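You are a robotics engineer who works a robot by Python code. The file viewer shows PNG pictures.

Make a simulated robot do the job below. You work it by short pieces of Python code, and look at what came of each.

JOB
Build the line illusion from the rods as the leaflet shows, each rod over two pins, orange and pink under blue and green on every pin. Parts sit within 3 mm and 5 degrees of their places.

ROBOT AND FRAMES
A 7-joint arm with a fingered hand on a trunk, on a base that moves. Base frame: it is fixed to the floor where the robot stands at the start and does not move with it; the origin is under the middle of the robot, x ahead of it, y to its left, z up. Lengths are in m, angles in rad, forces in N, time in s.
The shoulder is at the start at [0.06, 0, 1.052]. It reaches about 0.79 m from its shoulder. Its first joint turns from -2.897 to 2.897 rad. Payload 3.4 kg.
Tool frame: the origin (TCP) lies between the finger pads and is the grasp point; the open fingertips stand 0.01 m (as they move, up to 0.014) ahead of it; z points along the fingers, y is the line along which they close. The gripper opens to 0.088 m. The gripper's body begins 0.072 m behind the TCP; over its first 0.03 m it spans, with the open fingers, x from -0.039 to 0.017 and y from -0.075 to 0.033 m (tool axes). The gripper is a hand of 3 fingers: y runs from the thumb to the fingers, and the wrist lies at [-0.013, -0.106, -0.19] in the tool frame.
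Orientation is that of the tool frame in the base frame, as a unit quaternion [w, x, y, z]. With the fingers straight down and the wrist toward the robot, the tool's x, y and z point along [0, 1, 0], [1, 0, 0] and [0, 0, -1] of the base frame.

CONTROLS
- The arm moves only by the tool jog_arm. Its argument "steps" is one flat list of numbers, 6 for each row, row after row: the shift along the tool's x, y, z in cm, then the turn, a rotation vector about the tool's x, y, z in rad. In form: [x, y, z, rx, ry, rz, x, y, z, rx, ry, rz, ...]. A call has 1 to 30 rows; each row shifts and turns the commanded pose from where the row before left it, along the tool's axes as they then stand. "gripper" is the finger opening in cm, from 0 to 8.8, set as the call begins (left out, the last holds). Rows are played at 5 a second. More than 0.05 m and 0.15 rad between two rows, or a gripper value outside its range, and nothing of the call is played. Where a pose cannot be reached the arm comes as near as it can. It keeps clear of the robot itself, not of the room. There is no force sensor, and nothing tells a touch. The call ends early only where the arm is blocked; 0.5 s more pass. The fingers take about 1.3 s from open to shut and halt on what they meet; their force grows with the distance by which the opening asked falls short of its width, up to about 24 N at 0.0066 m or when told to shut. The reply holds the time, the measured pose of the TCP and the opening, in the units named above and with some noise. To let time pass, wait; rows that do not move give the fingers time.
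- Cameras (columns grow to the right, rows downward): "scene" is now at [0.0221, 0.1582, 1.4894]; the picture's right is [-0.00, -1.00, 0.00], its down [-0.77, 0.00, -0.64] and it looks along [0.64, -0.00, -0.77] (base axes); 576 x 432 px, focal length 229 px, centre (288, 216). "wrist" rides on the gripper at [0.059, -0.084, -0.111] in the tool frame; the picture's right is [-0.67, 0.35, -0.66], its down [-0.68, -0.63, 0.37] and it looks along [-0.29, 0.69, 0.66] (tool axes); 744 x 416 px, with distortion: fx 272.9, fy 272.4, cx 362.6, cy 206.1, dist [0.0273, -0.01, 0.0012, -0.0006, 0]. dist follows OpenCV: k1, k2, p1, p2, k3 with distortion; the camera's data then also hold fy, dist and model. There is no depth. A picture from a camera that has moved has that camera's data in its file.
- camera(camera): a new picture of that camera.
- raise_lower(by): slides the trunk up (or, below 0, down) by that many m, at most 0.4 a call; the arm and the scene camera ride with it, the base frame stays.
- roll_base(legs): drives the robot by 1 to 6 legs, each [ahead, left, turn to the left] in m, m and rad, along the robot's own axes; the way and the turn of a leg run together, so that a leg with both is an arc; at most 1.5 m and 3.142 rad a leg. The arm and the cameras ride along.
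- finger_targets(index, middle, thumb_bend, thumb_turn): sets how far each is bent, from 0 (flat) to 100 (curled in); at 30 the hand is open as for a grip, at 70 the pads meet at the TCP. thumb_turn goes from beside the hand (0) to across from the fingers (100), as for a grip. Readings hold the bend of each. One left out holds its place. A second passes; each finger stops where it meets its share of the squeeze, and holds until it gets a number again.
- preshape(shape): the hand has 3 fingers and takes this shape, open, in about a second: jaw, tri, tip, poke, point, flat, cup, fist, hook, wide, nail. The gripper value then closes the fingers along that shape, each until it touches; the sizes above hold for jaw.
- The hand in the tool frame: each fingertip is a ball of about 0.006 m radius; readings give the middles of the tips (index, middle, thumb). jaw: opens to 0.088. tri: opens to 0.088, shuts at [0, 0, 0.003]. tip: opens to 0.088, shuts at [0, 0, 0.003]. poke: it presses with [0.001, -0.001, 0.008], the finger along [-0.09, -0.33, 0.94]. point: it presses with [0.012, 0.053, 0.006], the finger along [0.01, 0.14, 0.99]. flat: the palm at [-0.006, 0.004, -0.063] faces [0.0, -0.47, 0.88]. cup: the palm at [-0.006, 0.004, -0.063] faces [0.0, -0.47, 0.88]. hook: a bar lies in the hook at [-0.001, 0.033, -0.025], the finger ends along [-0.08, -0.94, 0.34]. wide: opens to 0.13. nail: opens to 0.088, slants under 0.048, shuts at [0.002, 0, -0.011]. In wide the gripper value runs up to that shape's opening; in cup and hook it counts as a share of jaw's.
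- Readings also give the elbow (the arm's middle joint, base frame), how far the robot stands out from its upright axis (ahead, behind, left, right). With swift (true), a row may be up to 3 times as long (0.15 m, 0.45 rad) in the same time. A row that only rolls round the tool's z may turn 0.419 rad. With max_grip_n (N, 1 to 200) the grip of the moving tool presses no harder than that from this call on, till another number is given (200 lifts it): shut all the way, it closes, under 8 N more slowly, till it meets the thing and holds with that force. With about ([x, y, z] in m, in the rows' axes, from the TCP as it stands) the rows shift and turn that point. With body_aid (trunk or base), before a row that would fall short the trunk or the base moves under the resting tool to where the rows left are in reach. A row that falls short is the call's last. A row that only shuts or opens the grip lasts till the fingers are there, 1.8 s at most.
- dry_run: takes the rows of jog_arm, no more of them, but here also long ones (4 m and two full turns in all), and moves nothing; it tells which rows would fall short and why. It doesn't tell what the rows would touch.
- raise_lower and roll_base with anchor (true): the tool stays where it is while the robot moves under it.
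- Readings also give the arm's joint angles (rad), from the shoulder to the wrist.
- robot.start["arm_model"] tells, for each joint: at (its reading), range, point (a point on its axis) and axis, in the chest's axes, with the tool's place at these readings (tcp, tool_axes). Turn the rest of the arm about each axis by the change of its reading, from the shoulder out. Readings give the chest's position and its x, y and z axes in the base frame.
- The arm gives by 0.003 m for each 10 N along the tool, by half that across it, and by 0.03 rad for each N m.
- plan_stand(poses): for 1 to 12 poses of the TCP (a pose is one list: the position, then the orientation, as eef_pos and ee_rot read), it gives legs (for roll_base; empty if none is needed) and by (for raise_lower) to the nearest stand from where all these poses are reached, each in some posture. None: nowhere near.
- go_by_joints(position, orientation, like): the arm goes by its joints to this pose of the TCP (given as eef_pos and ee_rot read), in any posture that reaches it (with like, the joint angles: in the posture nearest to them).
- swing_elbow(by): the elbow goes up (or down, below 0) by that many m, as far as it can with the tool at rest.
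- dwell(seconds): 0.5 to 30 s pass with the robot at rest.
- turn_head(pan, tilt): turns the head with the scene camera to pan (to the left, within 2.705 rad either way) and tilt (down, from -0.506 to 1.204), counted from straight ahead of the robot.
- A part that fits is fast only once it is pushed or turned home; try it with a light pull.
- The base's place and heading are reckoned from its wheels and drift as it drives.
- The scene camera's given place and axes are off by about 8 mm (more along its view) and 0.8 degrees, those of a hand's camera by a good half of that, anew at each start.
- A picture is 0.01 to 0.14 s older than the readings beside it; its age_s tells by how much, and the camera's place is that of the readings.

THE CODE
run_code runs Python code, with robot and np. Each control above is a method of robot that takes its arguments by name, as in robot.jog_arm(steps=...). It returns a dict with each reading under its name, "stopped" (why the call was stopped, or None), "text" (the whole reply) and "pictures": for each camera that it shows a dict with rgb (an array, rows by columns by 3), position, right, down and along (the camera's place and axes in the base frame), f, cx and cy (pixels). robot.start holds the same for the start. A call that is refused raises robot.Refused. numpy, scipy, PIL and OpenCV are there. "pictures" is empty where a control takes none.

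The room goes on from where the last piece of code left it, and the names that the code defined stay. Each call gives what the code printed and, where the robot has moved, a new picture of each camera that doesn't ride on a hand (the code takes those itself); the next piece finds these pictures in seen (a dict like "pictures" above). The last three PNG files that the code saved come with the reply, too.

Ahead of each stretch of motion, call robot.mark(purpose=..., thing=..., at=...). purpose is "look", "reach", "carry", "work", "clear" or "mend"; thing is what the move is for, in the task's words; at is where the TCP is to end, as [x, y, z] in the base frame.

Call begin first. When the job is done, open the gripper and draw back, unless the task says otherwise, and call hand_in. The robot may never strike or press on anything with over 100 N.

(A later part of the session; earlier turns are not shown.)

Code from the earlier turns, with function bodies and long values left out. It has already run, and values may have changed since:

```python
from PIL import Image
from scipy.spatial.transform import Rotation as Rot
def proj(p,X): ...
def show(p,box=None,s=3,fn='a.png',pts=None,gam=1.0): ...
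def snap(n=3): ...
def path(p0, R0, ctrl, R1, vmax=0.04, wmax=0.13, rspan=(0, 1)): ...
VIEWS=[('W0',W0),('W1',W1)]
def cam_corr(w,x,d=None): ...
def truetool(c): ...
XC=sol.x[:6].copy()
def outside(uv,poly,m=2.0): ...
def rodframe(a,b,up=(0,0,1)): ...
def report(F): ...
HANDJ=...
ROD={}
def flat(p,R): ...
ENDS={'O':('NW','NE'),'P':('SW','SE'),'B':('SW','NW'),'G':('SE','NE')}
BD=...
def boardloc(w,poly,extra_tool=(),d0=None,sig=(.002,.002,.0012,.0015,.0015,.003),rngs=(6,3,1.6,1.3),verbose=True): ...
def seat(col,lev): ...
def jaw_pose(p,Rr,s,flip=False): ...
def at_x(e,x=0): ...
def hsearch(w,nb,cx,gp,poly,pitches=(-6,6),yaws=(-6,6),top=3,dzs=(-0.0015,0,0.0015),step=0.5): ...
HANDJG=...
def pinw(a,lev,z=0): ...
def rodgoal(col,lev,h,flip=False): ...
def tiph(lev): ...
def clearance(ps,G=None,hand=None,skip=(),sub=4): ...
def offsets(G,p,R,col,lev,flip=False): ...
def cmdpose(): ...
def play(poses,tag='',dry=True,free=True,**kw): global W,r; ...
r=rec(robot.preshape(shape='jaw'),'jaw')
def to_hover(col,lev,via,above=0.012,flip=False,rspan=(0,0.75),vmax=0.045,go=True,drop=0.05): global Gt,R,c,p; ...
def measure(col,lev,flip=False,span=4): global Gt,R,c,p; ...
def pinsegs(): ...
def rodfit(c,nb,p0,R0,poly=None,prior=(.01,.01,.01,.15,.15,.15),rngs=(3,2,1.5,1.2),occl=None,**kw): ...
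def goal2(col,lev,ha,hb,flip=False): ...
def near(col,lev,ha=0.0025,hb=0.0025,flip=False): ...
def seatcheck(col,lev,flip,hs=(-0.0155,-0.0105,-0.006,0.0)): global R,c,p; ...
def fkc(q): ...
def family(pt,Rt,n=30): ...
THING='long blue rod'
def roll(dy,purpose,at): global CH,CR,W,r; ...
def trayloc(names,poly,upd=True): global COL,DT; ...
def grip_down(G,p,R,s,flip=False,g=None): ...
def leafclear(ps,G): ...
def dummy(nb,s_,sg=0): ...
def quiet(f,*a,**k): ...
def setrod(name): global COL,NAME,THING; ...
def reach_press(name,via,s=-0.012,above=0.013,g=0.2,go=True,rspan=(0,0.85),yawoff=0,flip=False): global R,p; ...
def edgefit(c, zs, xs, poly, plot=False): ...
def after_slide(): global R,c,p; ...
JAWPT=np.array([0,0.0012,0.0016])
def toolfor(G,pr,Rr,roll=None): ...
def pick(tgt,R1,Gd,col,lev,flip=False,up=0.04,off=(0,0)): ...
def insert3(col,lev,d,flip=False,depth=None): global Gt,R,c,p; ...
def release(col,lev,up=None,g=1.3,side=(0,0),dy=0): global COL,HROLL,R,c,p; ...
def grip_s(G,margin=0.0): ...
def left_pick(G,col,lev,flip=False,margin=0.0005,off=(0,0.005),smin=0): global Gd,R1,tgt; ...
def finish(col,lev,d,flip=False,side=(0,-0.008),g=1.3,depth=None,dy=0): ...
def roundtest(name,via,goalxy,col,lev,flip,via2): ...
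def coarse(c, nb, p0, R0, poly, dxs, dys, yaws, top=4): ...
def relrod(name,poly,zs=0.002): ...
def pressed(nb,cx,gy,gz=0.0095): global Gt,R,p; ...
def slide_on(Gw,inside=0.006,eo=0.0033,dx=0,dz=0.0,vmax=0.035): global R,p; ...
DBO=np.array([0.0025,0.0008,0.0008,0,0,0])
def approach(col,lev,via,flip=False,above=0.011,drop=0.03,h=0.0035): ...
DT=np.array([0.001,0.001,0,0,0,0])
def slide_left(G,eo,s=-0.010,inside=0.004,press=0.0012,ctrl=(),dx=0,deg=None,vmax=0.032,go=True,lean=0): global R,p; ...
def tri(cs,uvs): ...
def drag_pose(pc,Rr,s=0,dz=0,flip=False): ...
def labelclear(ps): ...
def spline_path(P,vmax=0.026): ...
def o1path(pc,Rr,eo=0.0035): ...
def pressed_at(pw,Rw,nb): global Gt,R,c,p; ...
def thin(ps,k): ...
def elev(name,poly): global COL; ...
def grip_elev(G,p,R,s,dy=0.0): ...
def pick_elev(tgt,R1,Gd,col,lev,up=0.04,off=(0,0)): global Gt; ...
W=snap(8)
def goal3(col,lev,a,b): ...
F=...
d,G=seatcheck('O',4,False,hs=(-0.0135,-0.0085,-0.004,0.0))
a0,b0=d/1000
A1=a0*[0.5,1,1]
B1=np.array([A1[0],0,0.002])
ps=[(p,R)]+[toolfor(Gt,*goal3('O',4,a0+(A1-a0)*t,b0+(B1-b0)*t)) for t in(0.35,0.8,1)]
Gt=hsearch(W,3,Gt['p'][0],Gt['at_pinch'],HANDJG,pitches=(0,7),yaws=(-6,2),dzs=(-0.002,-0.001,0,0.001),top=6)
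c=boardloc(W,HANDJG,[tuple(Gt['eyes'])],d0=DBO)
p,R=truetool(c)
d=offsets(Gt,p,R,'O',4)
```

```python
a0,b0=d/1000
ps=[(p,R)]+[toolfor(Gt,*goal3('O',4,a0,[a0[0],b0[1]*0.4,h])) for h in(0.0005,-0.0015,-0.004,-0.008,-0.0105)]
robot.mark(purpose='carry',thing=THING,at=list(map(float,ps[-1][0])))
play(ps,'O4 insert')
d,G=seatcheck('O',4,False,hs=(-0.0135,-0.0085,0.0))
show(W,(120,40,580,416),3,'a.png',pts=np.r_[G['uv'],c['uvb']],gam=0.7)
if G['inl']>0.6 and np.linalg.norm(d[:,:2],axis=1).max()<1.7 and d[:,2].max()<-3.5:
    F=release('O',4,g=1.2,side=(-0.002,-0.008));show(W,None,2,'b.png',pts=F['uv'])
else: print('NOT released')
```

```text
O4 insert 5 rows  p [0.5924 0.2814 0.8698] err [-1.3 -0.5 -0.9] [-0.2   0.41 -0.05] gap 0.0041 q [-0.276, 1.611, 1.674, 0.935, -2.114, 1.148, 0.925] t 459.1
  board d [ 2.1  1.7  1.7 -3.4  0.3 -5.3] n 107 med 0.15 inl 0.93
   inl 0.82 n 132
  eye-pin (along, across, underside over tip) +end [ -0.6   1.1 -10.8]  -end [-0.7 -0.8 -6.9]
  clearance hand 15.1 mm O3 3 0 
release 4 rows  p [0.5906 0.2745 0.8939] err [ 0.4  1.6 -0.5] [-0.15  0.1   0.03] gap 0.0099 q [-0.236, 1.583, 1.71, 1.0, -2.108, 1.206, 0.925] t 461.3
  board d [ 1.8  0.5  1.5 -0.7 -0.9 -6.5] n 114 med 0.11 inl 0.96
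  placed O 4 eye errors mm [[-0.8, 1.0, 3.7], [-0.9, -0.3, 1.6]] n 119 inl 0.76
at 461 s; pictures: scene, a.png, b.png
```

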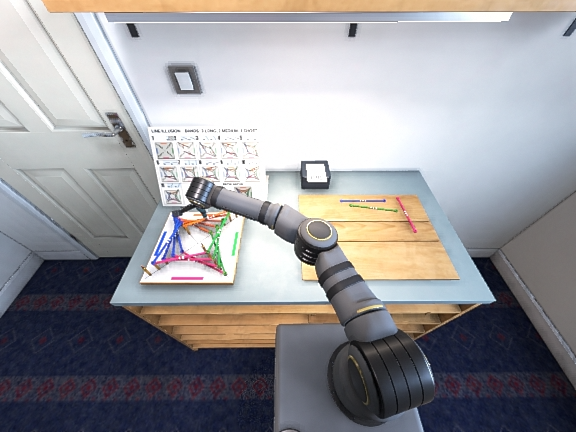

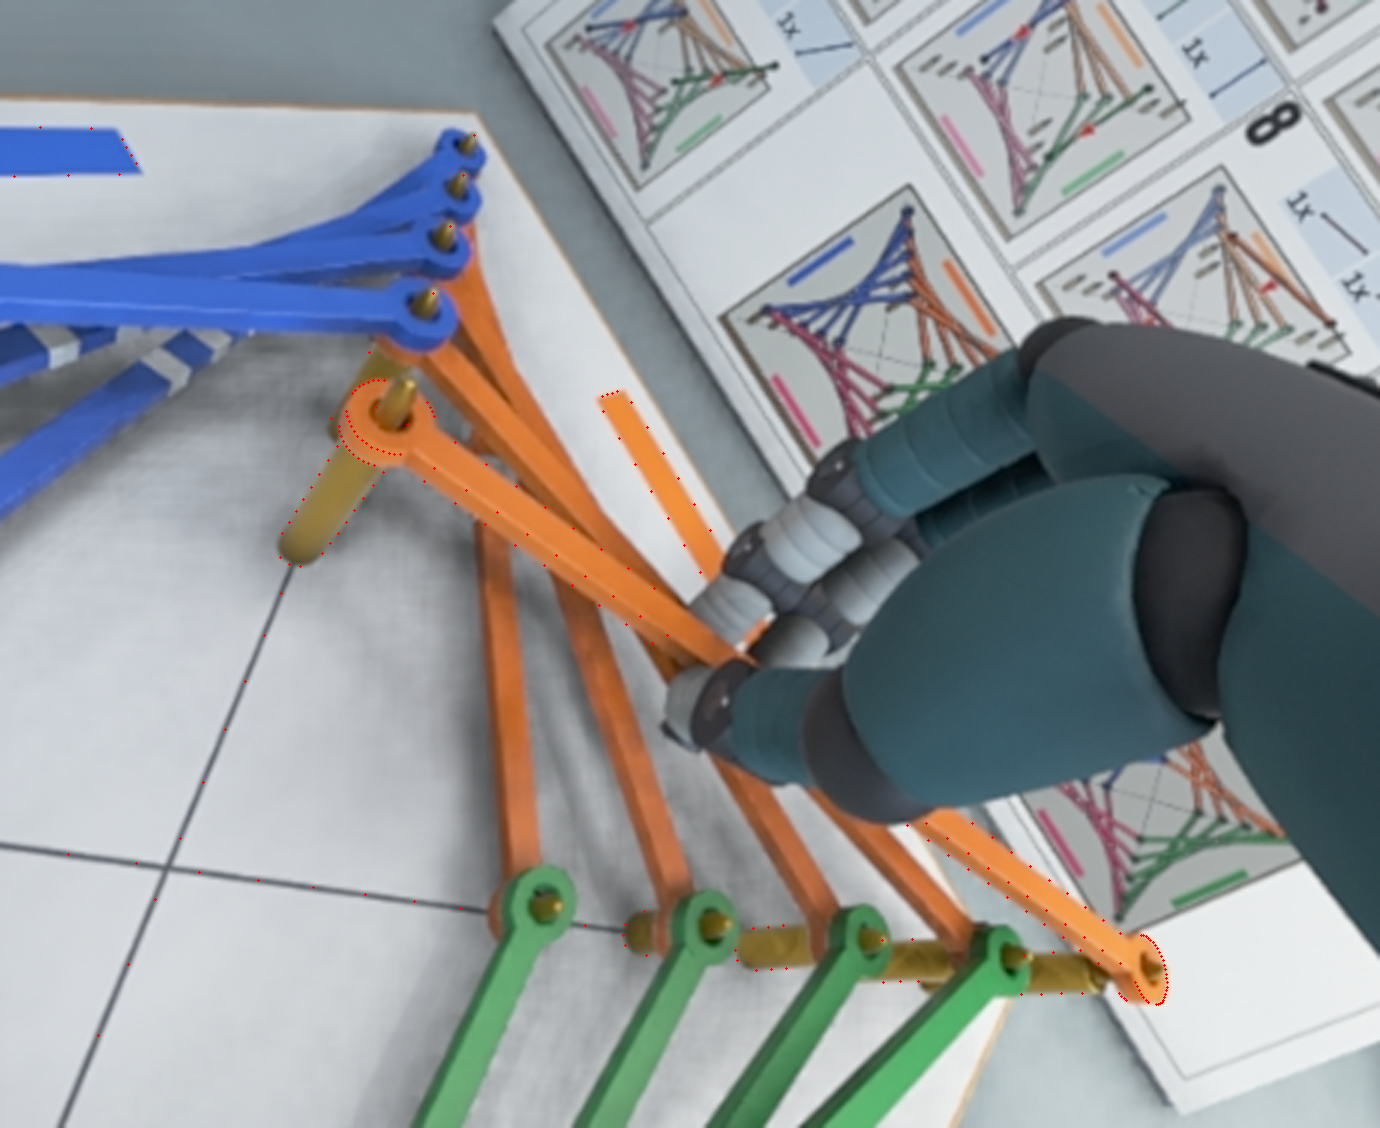

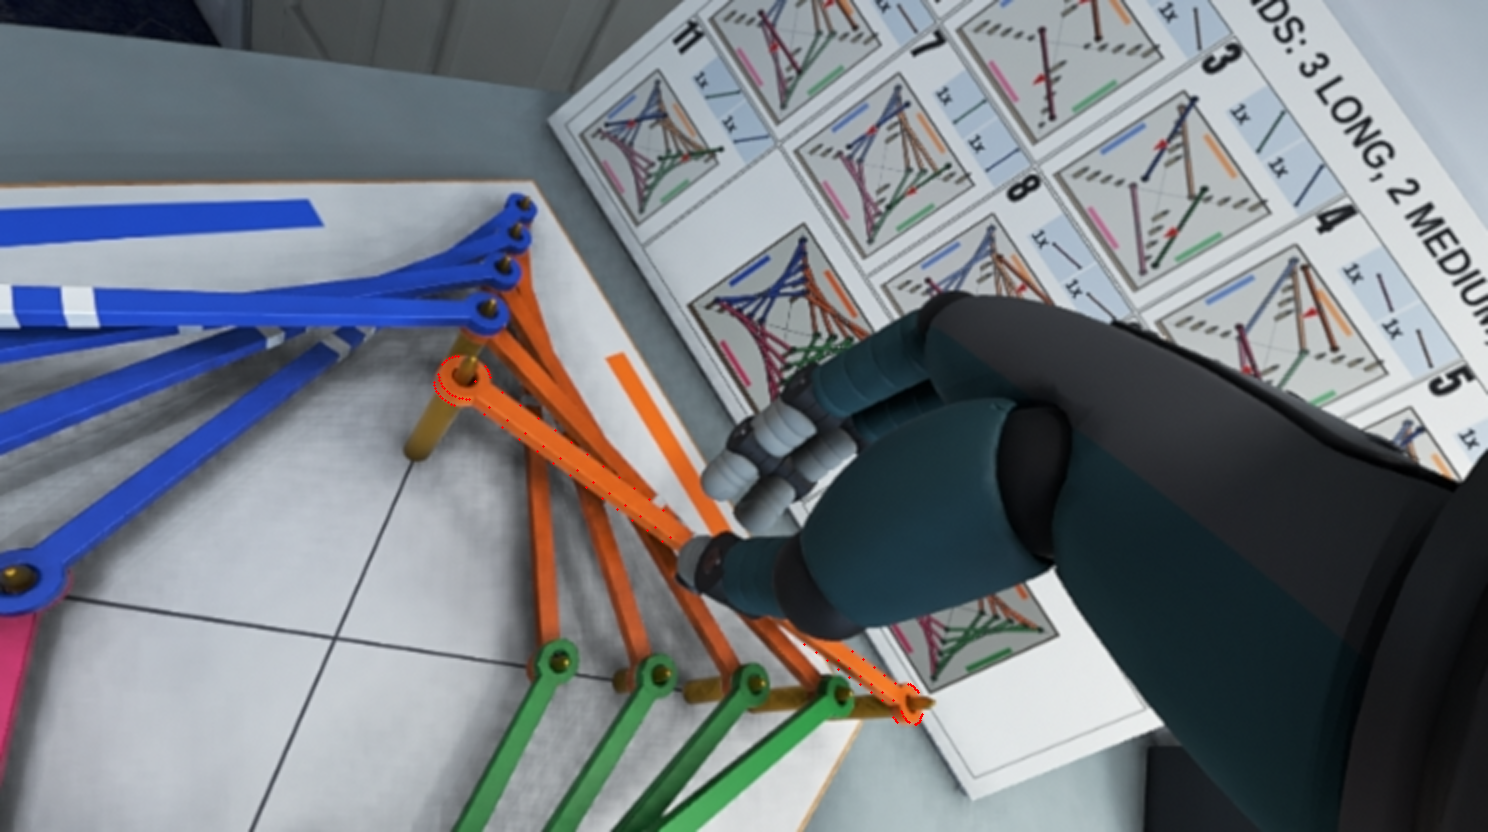

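```python
W=snap(10);c=boardloc(W,HANDJ,d0=DBO)
def ring(e,lev,z,rad): 
    t=np.linspace(0,2*np.pi,28);return proj(c,pinw(e,lev,z)+np.c_[np.cos(t),np.sin(t),0*t]*rad)
ims=[]
for dz in(0.0008,0.003):
    ims.append(show(W,(205,160,260,240),10,None,pts=np.r_[ring('NW',4,seat('O',4)+dz,0.006),proj(c,pinw('NW',4,tiph(4))[None])],gam=0.7))
ims.append(show(W,(430,312,485,392),10,None,pts=np.r_[ring('NE',4,seat('O',4)+0.0008,0.006),proj(c,pinw('NE',4,tiph(4))[None])],gam=0.7))
Image.fromarray(np.hstack(ims)).save('a.png')
for ha in(-0.0156,-0.014,-0.012):
    F=rodfit(c,3,*goal2('O',4,ha,-0.015),HANDJ,rngs=(2,1.3,1.0),occl=pinsegs(),prior=(.0002,.00005,.003,.03,.03,.0005))
    print(ha,((F['eyes']-np.array([pinw(e,4,seat('O',4)) for e in ENDS['O']]))@rodgoal('O',4,0)[1]*1000).round(1).tolist(),F['inl'])
print(seat('O',4),tiph(4))
```

```text
board d [ 1.9  0.6  1.5 -0.9 -0.6 -6.5] n 115 med 0.11 inl 0.96
-0.0156 [[-0.6, 0.2, 2.5], [-0.8, -0.2, 1.7]] 0.7478991596638656
-0.014 [[-0.6, 0.2, 2.4], [-0.8, -0.2, 1.7]] 0.7542372881355932
-0.012 [[-0.7, 0.2, 2.5], [-0.8, -0.2, 1.6]] 0.7627118644067796
0.049488252904126596 0.06008881677957793
at 461 s; pictures: a.png
```

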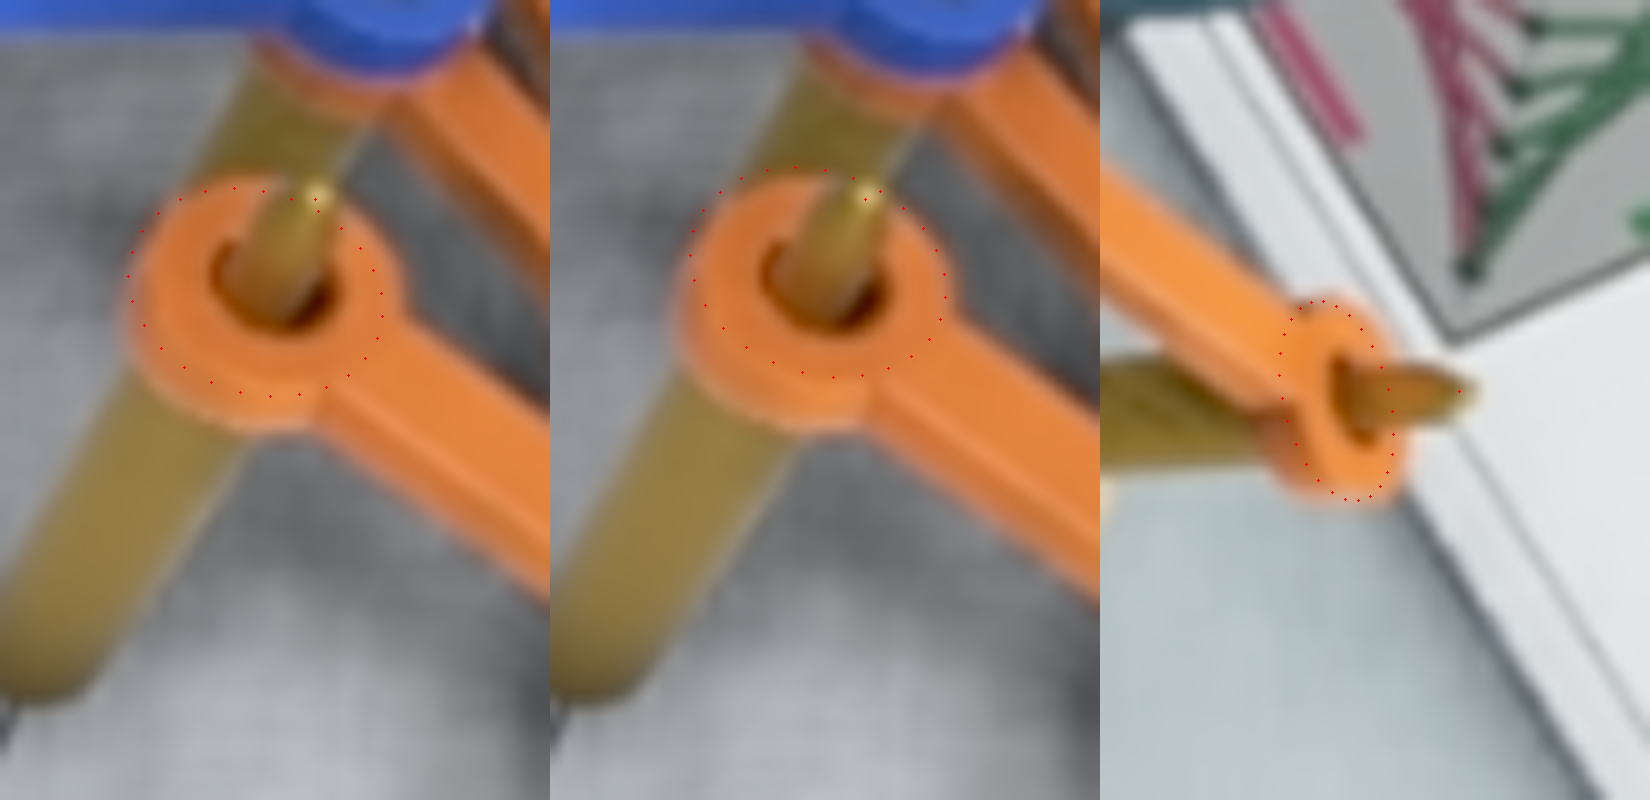

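```python
tags=[t for t,_ in VIEWS];sel=[i for i,t in enumerate(tags) if t=='release'][-6:];print(sel)
dh0=BD['dh'];cs=[boardloc(VIEWS[i][1],HANDJ,d0=DBO) for i in sel]
ims=[]
for cc in cs:
    for e in('NW','NE','SE','SW'):
        u=proj(cc,pinw(e,4,tiph(4))[None])[0]
        if 20<u[0]<720 and 20<u[1]<395 and outside(u[None],HANDJ)[0] and (pinw(e,4,tiph(4))-cc['position'])@cc['along']>0:
            u=np.round(u);ims.append(show(cc,(u[0]-14,u[1]-14,u[0]+14,u[1]+14),10,None,pts=proj(cc,np.array([pinw(e,4,tiph(4)+k) for k in(0,0.001,0.002,0.003)]+[pinw(e,4,tiph(4)-BD['hp'])])),gam=0.7))
print(len(ims));ims+=[ims[0]*0]*(-len(ims)%5)
Image.fromarray(np.vstack([np.hstack(ims[i:i+5]) for i in range(0,len(ims),5)])).save('a.png')
```

```text
[150, 159, 168, 177, 187, 200]
  board d [ 3.  -0.3  0.6 -1.1 -0.  -3.9] n 185 med 0.12 inl 0.94
  board d [ 1.3 -0.1  1.6 -2.2 -0.2 -3.8] n 115 med 0.13 inl 0.92
  board d [ 1.7  1.   1.  -0.6 -0.  -4.8] n 180 med 0.15 inl 0.94
  board d [ 3.3  0.3  0.5 -4.  -0.2 -3.3] n 128 med 0.12 inl 0.91
  board d [ 2.9  1.4  1.  -0.9  0.  -4. ] n 223 med 0.15 inl 0.94
  board d [ 1.8  0.5  1.5 -0.7 -0.9 -6.5] n 114 med 0.11 inl 0.96
13
at 461 s; pictures: a.png
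```

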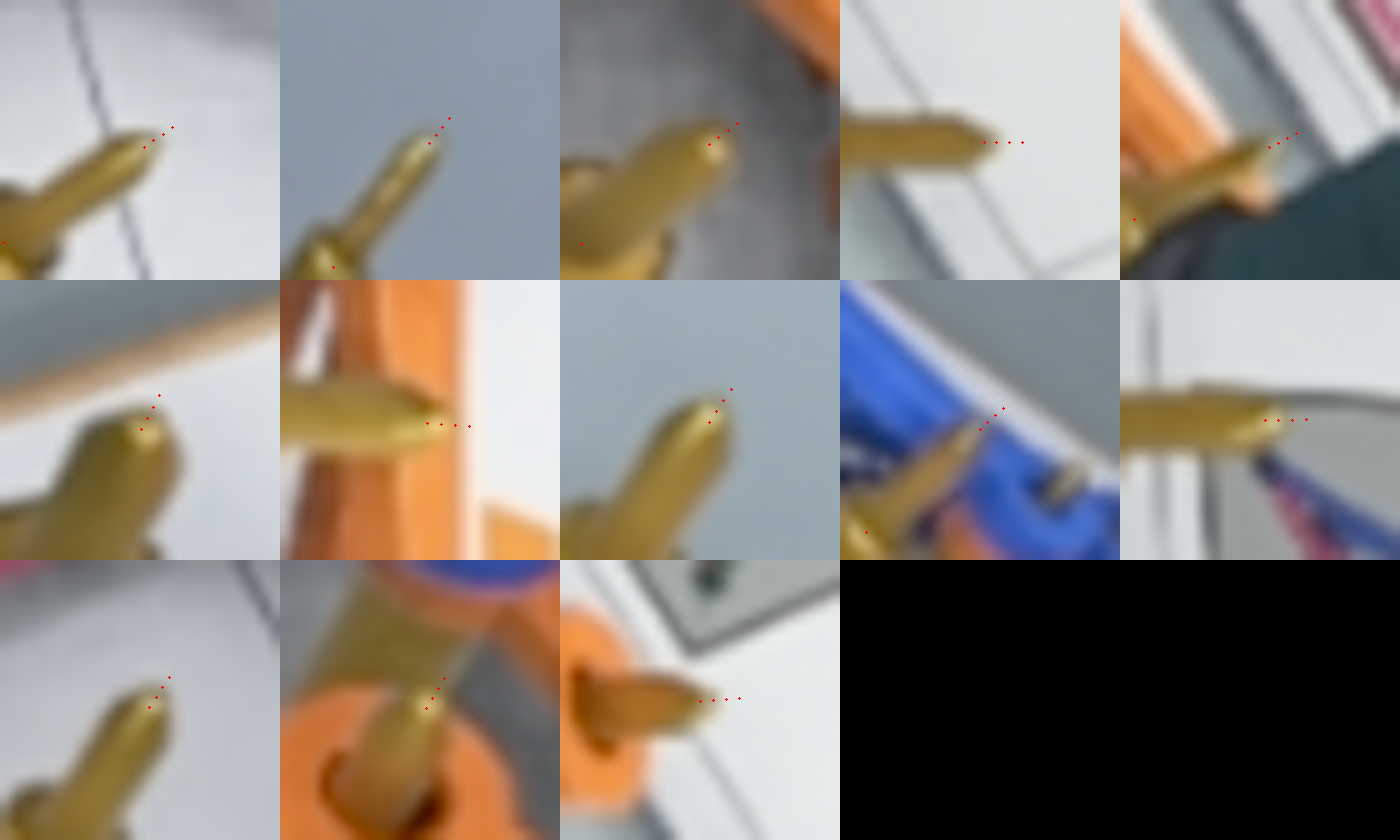

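```python
BD['dh']=dh0+0.0003
setrod('P3b');pc,Rr=ROD['P3b'];tg,Rg=jaw_pose(*flat(pc,Rr),-0.002);tg[2]=pc[2]+0.0016
b=toolfor(dummy(3,-0.002),*goal2('P',4,-0.0105,-0.0105));clearance([b,b])
p0,R0=cmdpose();hv=tg-DT[:3]+[0,0,0.028]
B=path(p0,R0,[np.array([0.585,0.24,0.95]),np.array([0.60,-0.02,0.95]),np.array([0.68,-0.32,0.92]),hv+[0,0,0.04],hv],Rg,vmax=0.048,wmax=0.14,rspan=(0.05,0.88))
h,_=clearance([(x+DBO[:3],y) for x,y in B]);labelclear(B);print(len(B));assert h>0.005
robot.mark(purpose='reach',thing=THING,at=list(map(float,tg)))
play(B,'P3b hover',gripper=1.25)
c=cam_corr(W,XC,DT);p,R=truetool(c)
H=elev('P3b',HANDJ);trayloc(['G3a','B3a'],HANDJ,upd=False)
show(W,None,2,'a.png',pts=H['uv'])
```

```text
clearance hand 3.9 mm P3 6 0 
  clearance hand 14.1 mm O4 3 0 
  hand clear of box and label by 160.8 mm
22
P3b hover 21 rows  p [ 0.7405 -0.4565  0.8461] err [ 2.5  1.5 -1.4] [-0.07  0.02 -0.1 ] gap 0.0111 q [0.826, 1.497, 1.363, 0.862, -2.03, 1.489, 1.646] t 466.8
P3b [[0.8, -0.7, -0.4], [0.8, -0.4, -0.7]]
mid [ 741.92 -458.5   817.3 ] eyes [[829.6, -447.2, 811.3], [654.2, -469.8, 823.3]] yaw 7.35 pitch(+end down) -3.89 roll -1.7 med 0.14 n 180 inl 0.98
   G3a [[0.8, 0.6, 0.2], [0.8, 0.6, 0.2]] 76 0.92
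   B3a [[0.5, 0.1, 0.9], [-0.6, 0.0, 0.9]] 67 0.75
at 467 s; pictures: scene, a.png
```

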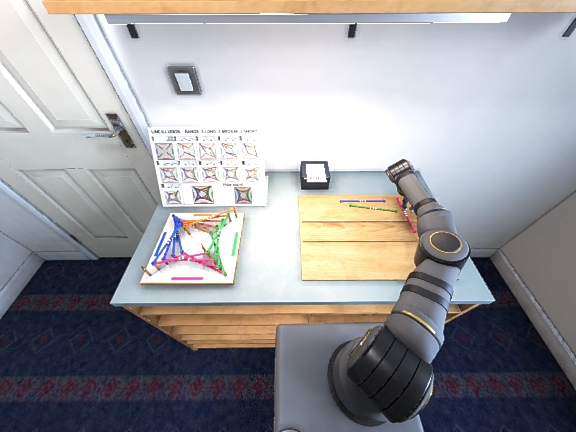

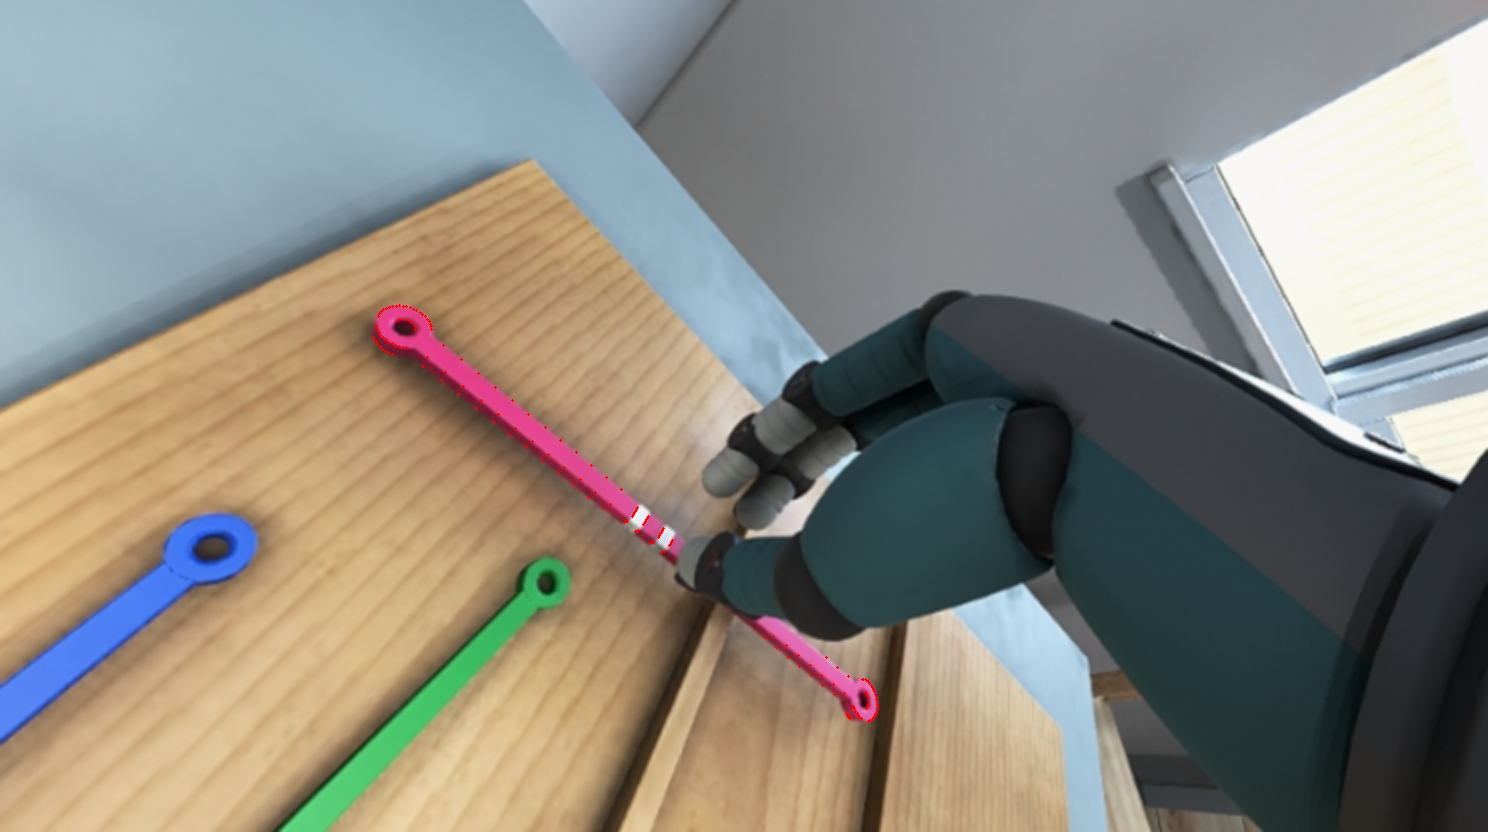

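```python
tgt,R1,Gd=grip_elev(H,p,R,0.0,dy=0.0005)
a=at_x(Gd['eyes']);assert Gd['inl']>0.7 and abs(a[1]-JAWPT[1])<0.003 and abs(a[2]-JAWPT[2])<0.002,'check'
pick_elev(tgt,R1,Gd,'P',4,off=(-0.005,0.003))
show(W,None,2,'a.png',pts=Gt['uv'])
via=[(0.68,-0.4,0.925),(0.57,-0.1,0.96),(0.47,0.22,0.965)]
ps=to_hover('P',4,via,above=0.015,go=False,drop=0.05,rspan=(0,0.85));labelclear(ps)
for h in(-0.008,-0.0105):
    b=toolfor(Gt,*goal2('P',4,h,h));print(h,end='');clearance([b,b])
```

```text
jaw down 5 rows  p [ 0.7383 -0.4589  0.8209] err [-3.5 -1.1  2. ] [-0.05  0.03  0.31] gap 0.0111 q [0.815, 1.555, 1.367, 0.831, -2.072, 1.461, 1.66] t 468.1
mid [0.71 0.33 2.79] eyes [[89.1, -0.3, 8.6], [-87.7, 0.9, -3.0]] yaw -0.40 pitch(+end down) 3.77 roll 1.8 med 0.17 n 146 inl 0.86
   at pinch [-0.   0.3  2.7]
close 4 rows  p [ 0.7388 -0.4575  0.8201] err [-2.9 -0.5  2.4] [ 0.01 -0.05  0.31] gap 0.0033 q [0.819, 1.555, 1.363, 0.84, -2.072, 1.461, 1.665] t 469.4
mid [0.69 1.02 1.71] eyes [[89.1, 1.1, 7.7], [-87.7, 1.0, -4.3]] yaw 0.04 pitch(+end down) 3.86 roll 0.6 med 0.18 n 155 inl 0.85
    at pinch [0.  1.  1.7]
lift 4 rows  p [ 0.7346 -0.4554  0.8604] err [-2.1 -1.5  2.6] [-0.01  0.11  0.24] gap 0.0018 q [0.864, 1.471, 1.379, 0.925, -2.023, 1.524, 1.663] t 470.9
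mid [1.16 1.42 2.11] eyes [[89.2, 4.5, 11.2], [-86.9, -1.7, -7.0]] yaw 2.01 pitch(+end down) 5.89 roll 0.9 med 0.22 n 161 inl 0.89
    at pinch [0.  1.4 2. ]
  clearance hand 29.7 mm P3 6 25 | rod 14.3 mm (np.str_('SW4'), 25)
  rows 26 yaw 34.4
every row is in reach
fingertips at the last pose, as now bent (base frame): [[0.442, 0.333, 0.896], [0.45, 0.321, 0.895], [0.431, 0.32, 0.898]]
  hand clear of box and label by 196.6 mm
-0.008  clearance hand 7.0 mm P3 6 0 
-0.0105  clearance hand 4.5 mm P3 6 0
at 471 s; pictures: scene, a.png
```

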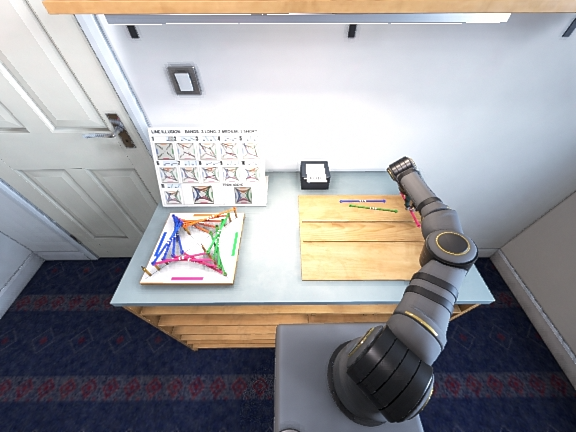

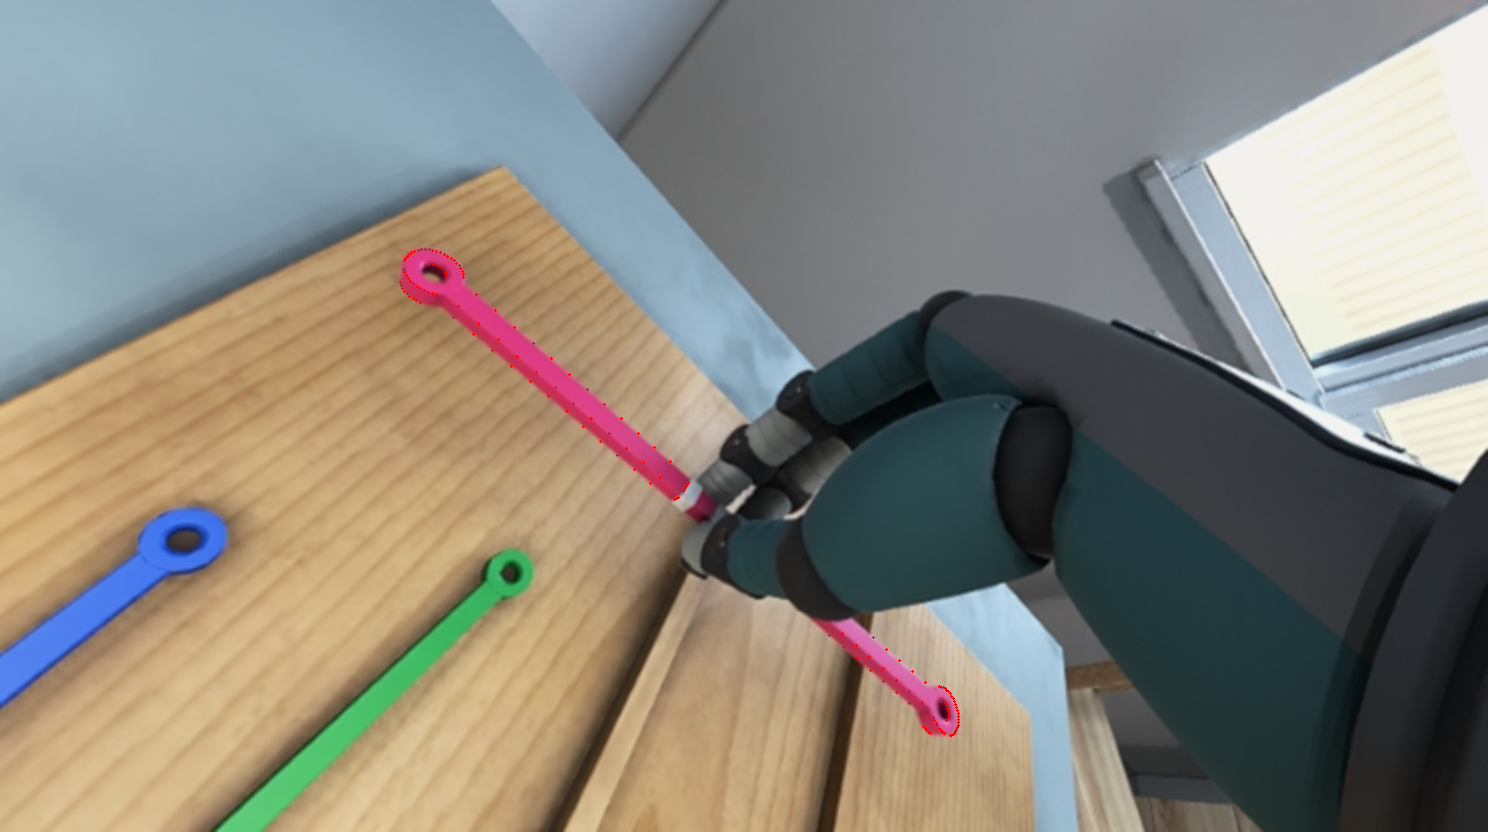

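```python
for k in r:
    if k not in('text','pictures'): print(k,r[k])
pp=np.array(r['eef_pos']);Rq=Rot.from_quat(np.roll(r['ee_rot'],-1)).as_matrix()
k=[k for k in r if 'tip' in k.lower()]
for kk in k: print(((np.array(r[kk])-pp)@Rq*1000).round(1))
W=snap(6);show(W,(320,210,430,310),9,'a.png',gam=0.6)
```

```text
stopped None
clock 470.9
eef_pos [0.7332, -0.4553, 0.8599]
ee_rot [0.0, 0.998, 0.062, 0.0]
finger_gap 0.0018
shape jaw
bend [68.0, 69.0, 69.0, 100.0]
fingertips [[0.0052, 0.0069, 0.004], [-0.009, 0.007, 0.003], [0.0001, -0.0075, 0.0032]]
joint angles [0.864, 1.471, 1.379, 0.925, -2.023, 1.524, 1.663]
elbow [0.3943, -0.3707, 1.0707]
joints allow a turn about the tool's z of [0.175, -2.094]
trunk travel left (down, up) [-0.525, 0.065]
robot x, y, heading [0.118, -0.2284, 0.119]
stands out [0.655, 0.269, 0.281, 0.343]
chest position [0.1212, -0.2269, 1.0512]
chest axes [[0.9925, 0.1226, -0.0001], [-0.1226, 0.9925, 0.0], [0.0001, 0.0, 1.0]]
head pan, tilt [-0.002, 0.878]
[[-665.2 -548.8  855.9]
 [-679.3 -550.6  856.9]
 [-672.  -535.1  856.7]]
at 471 s; pictures: a.png
```

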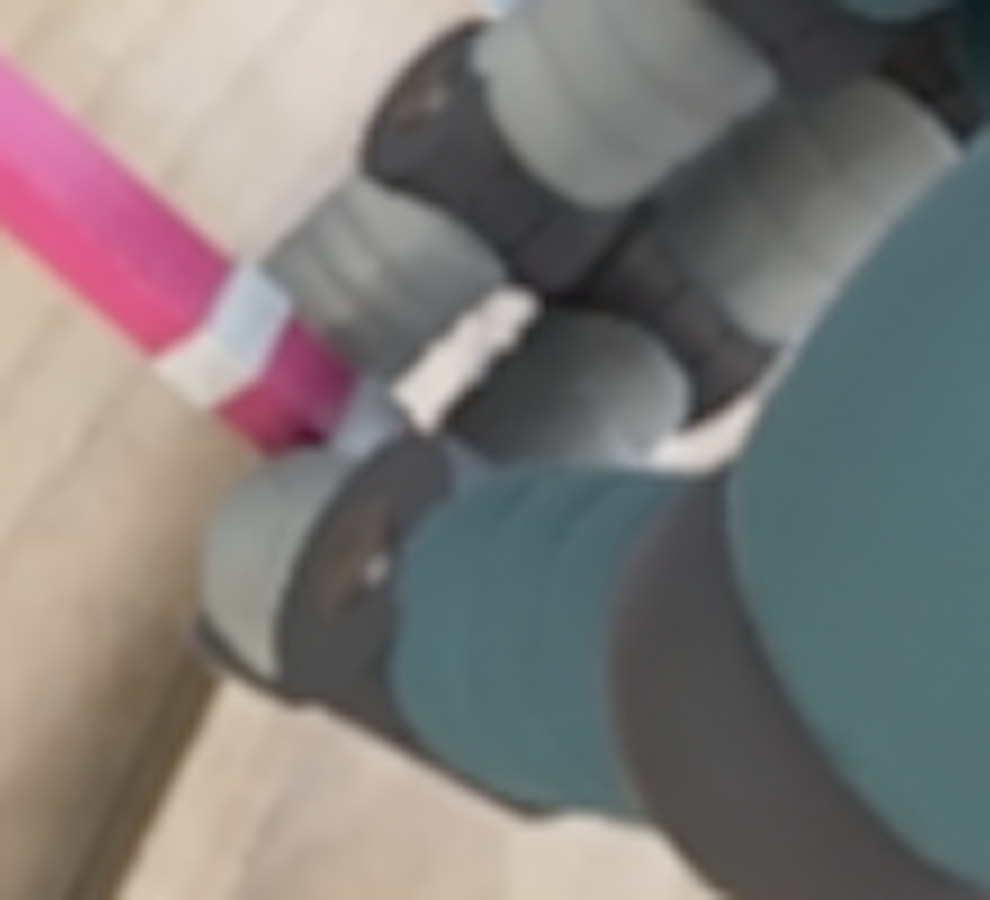

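```python
d=to_hover('P',4,via,above=0.015,drop=0.05,rspan=(0,0.85))
show(W,None,2,'a.png',pts=np.r_[Gt['uv'],c['uvb']])
assert Gt['inl']>0.6 and abs(d[:,:2]).max()<12,'check'
d=near('P',4,0.004,0.004)
show(W,(120,40,580,416),3,'a.png',pts=np.r_[Gt['uv'],c['uvb']],gam=0.7)
```

```text
clearance hand 29.7 mm P3 6 25 | rod 14.3 mm (np.str_('SW4'), 25)
  rows 26 yaw 34.4
P4 hover 26 rows  p [0.4366 0.3231 0.9014] err [-0.4 -0.2  1.4] [-0.09 -0.27 -0.12] gap 0.0039 q [-0.34, 1.429, 1.515, 1.318, -2.012, 1.243, 1.314] t 477.7
mid [1.14 1.39 1.3 ] eyes [[89.7, 3.1, 3.7], [-87.4, -0.3, -1.1]] yaw 1.07 pitch(+end down) 1.55 roll 2.2 med 0.20 n 156 inl 0.91
    at pinch [0.  1.4 1.3]
  board d [ 2.   2.  -0.3 -0.5  1.5 -4.6] n 165 med 0.17 inl 0.92
  eye-pin (along, across, underside over tip) +end [ 1.1  1.7 22.3]  -end [ 1.4 -0.7  9.7]
P4 near 3 rows  p [0.4367 0.3233 0.8887] err [-2.6 -0.9 -0.4] [-0.11  0.25 -0.08] gap 0.0016 q [-0.394, 1.428, 1.475, 1.264, -2.018, 1.276, 1.307] t 479.3
mid [1.67 1.41 2.02] eyes [[89.8, 1.5, 10.9], [-86.5, 1.3, -6.9]] yaw 0.05 pitch(+end down) 5.78 roll -1.0 med 0.19 n 158 inl 0.94
    at pinch [0.  1.4 1.8]
  board d [ 2.9  1.8  1.3  0.2  2.  -4.3] n 160 med 0.16 inl 0.93
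  eye-pin (along, across, underside over tip) +end [ 0.4  1.2 -1.9]  -end [ 0.7 -1.4 10.1]
at 479 s; pictures: scene, a.png
```

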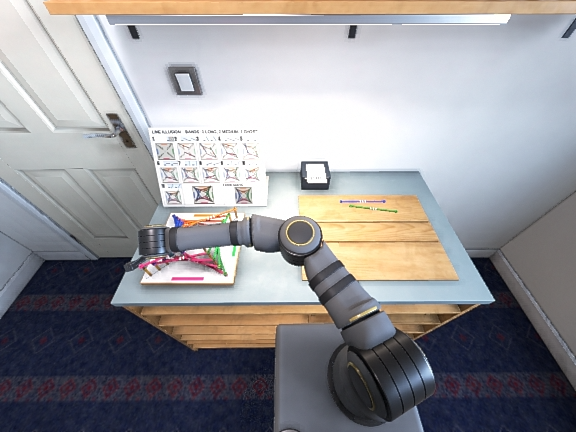

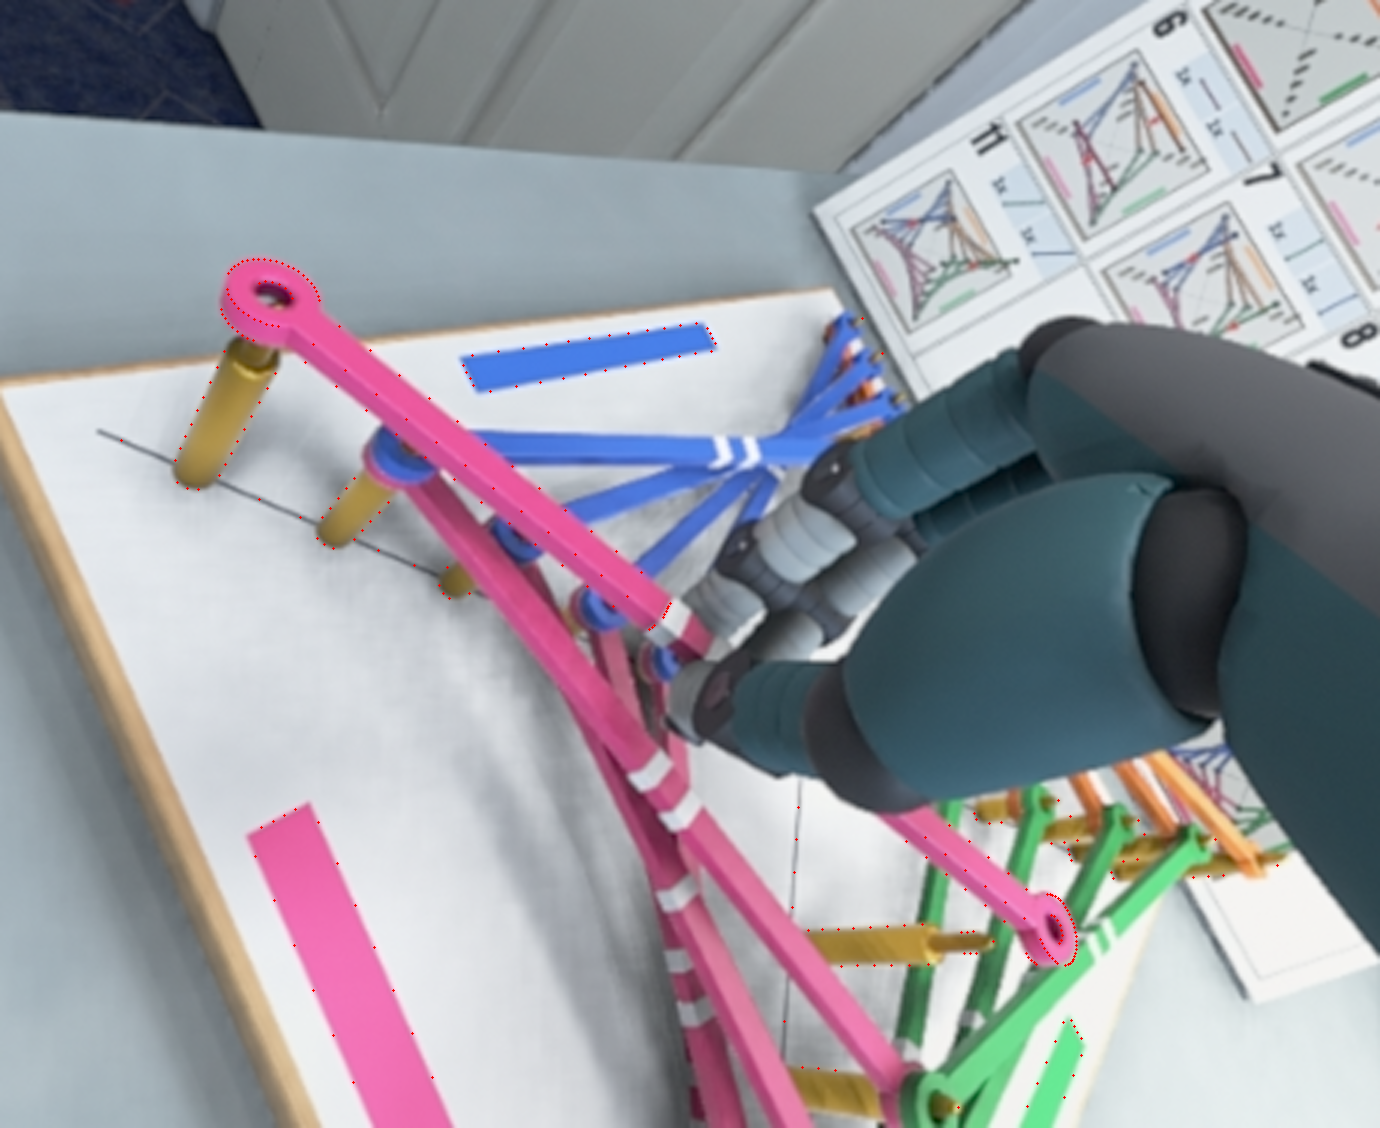

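```python
a0,b0=d/1000
A1=np.array([a0[0]*0.5,a0[1]*0.4,-0.0035]);B1=np.array([A1[0],0,0.003])
ps=[(p,R)]+[toolfor(Gt,*goal3('P',4,a0+(A1-a0)*t,b0+(B1-b0)*t)) for t in(0.3,0.75,1)]
play(ps,'P4 lower')
d=measure('P',4,span=4)
show(W,(120,40,580,416),3,'a.png',pts=np.r_[Gt['uv'],c['uvb']],gam=0.7)
```

```text
P4 lower 3 rows  p [0.4377 0.3212 0.8843] err [-1.8 -2.6 -1.2] [-0.03 -0.22 -0.02] gap 0.0023 q [-0.374, 1.436, 1.473, 1.29, -2.025, 1.26, 1.342] t 480.5
mid [1.11 1.23 1.59] eyes [[89.4, 2.9, 8.5], [-87.2, -0.4, -5.3]] yaw 1.09 pitch(+end down) 4.46 roll -2.1 med 0.20 n 160 inl 0.93
    at pinch [0.  1.2 1.5]
  board d [ 2.4  2.   0.6 -0.6  2.2 -2.6] n 157 med 0.16 inl 0.92
  eye-pin (along, across, underside over tip) +end [-1.4 -0.8 -2.2]  -end [-1.4  2.3  0.8]
at 481 s; pictures: scene, a.png
```

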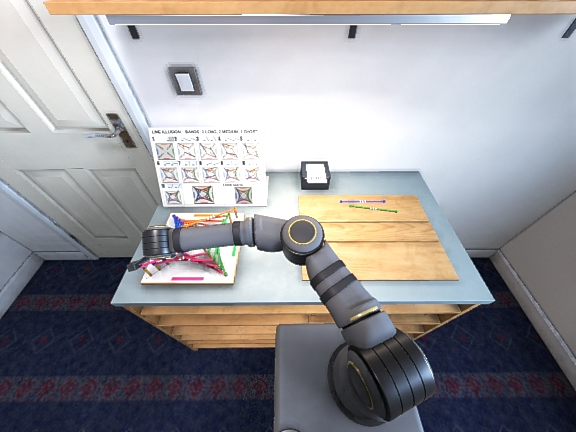

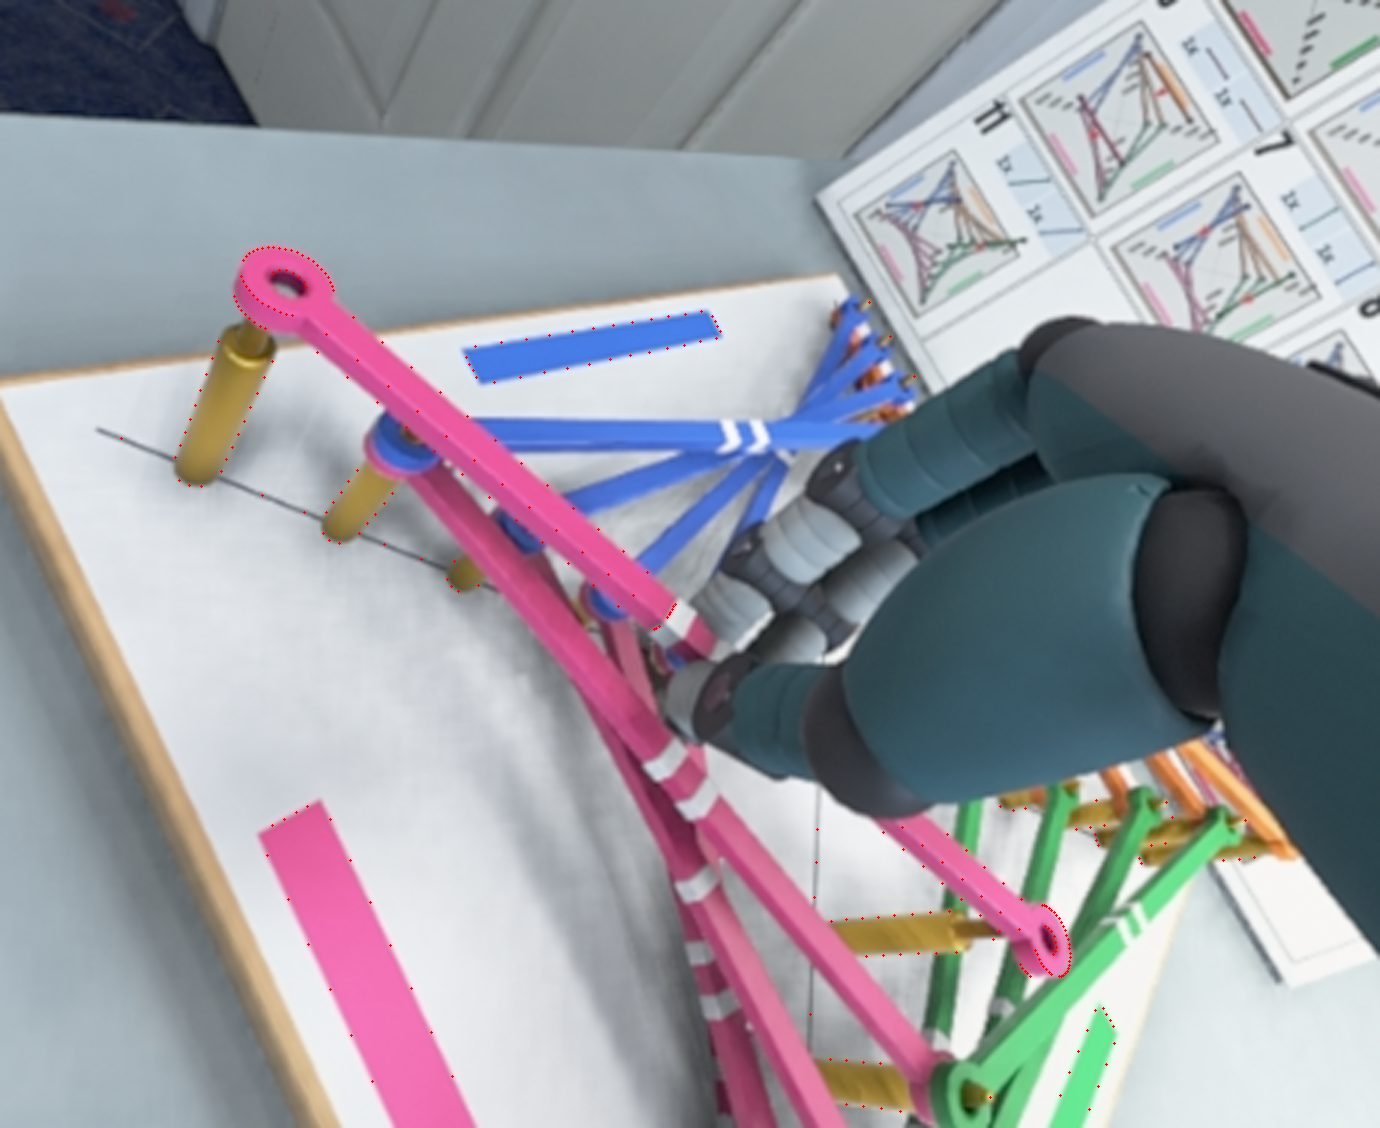

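```python
a0,b0=d/1000
A1=np.array([0,0,-0.003]);B1=np.array([0,0,0.0025])
ps=[(p,R)]+[toolfor(Gt,*goal3('P',4,a0+(A1-a0)*t,b0+(B1-b0)*[t,t,u])) for t,u in((0.5,0.9),(1,1))]
play(ps,'P4 centre')
d=measure('P',4,span=4)
show(W,(120,40,580,416),3,'a.png',pts=np.r_[Gt['uv'],c['uvb']],gam=0.7)
if np.linalg.norm(d[:,:2],axis=1).max()<1.9 and d[0,2]<0.5 and d[1,2]<5: d,G=finish('P',4,d,side=(0.003,-0.008),g=1.2,depth=0.0105)
```

```text
P4 centre 2 rows  p [0.4378 0.3247 0.8834] err [-2.   0.2 -1.7] [-0.2   0.08 -0.29] gap 0.0022 q [-0.382, 1.435, 1.468, 1.274, -2.023, 1.253, 1.314] t 481.6
mid [1.12 0.83 1.9 ] eyes [[89.2, 2.1, 11.5], [-87.0, -0.5, -7.7]] yaw 0.86 pitch(+end down) 6.20 roll 1.3 med 0.20 n 158 inl 0.92
    at pinch [0.  0.8 1.8]
  board d [ 2.8  0.8  1.5 -1.2  0.3 -3. ] n 158 med 0.15 inl 0.92
  eye-pin (along, across, underside over tip) +end [-0.3 -0.4 -6.2]  -end [-0.1 -1.4  4.6]
P4 insert 6 rows  p [0.437  0.3224 0.874 ] err [-2.9 -2.  -1.1] [-0.01  0.01 -0.55] gap 0.0011 q [-0.333, 1.456, 1.468, 1.33, -2.037, 1.197, 1.363] t 483.4
  board d [ 3.1  1.7  1.3 -0.9  1.6 -4.2] n 145 med 0.14 inl 0.92
   inl 0.88 n 136
  eye-pin (along, across, underside over tip) +end [-0.4  0.4 -8.3]  -end [ -0.5   0.5 -13.1]
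  clearance hand 18.8 mm P3 6 0 
release 4 rows  p [0.4398 0.3137 0.8987] err [-0.3 -1.2 -0.7] [-0.05  0.12 -0.12] gap 0.012 q [-0.297, 1.407, 1.508, 1.365, -1.99, 1.236, 1.337] t 485.8
  board d [ 2.   1.8  1.8 -0.9 -2.3 -2.6] n 148 med 0.15 inl 0.89
  placed P 4 eye errors mm [[-0.4, 0.6, -0.1], [-0.5, 0.4, 0.0]] n 163 inl 0.91
at 486 s; pictures: scene, a.png, b.png
```

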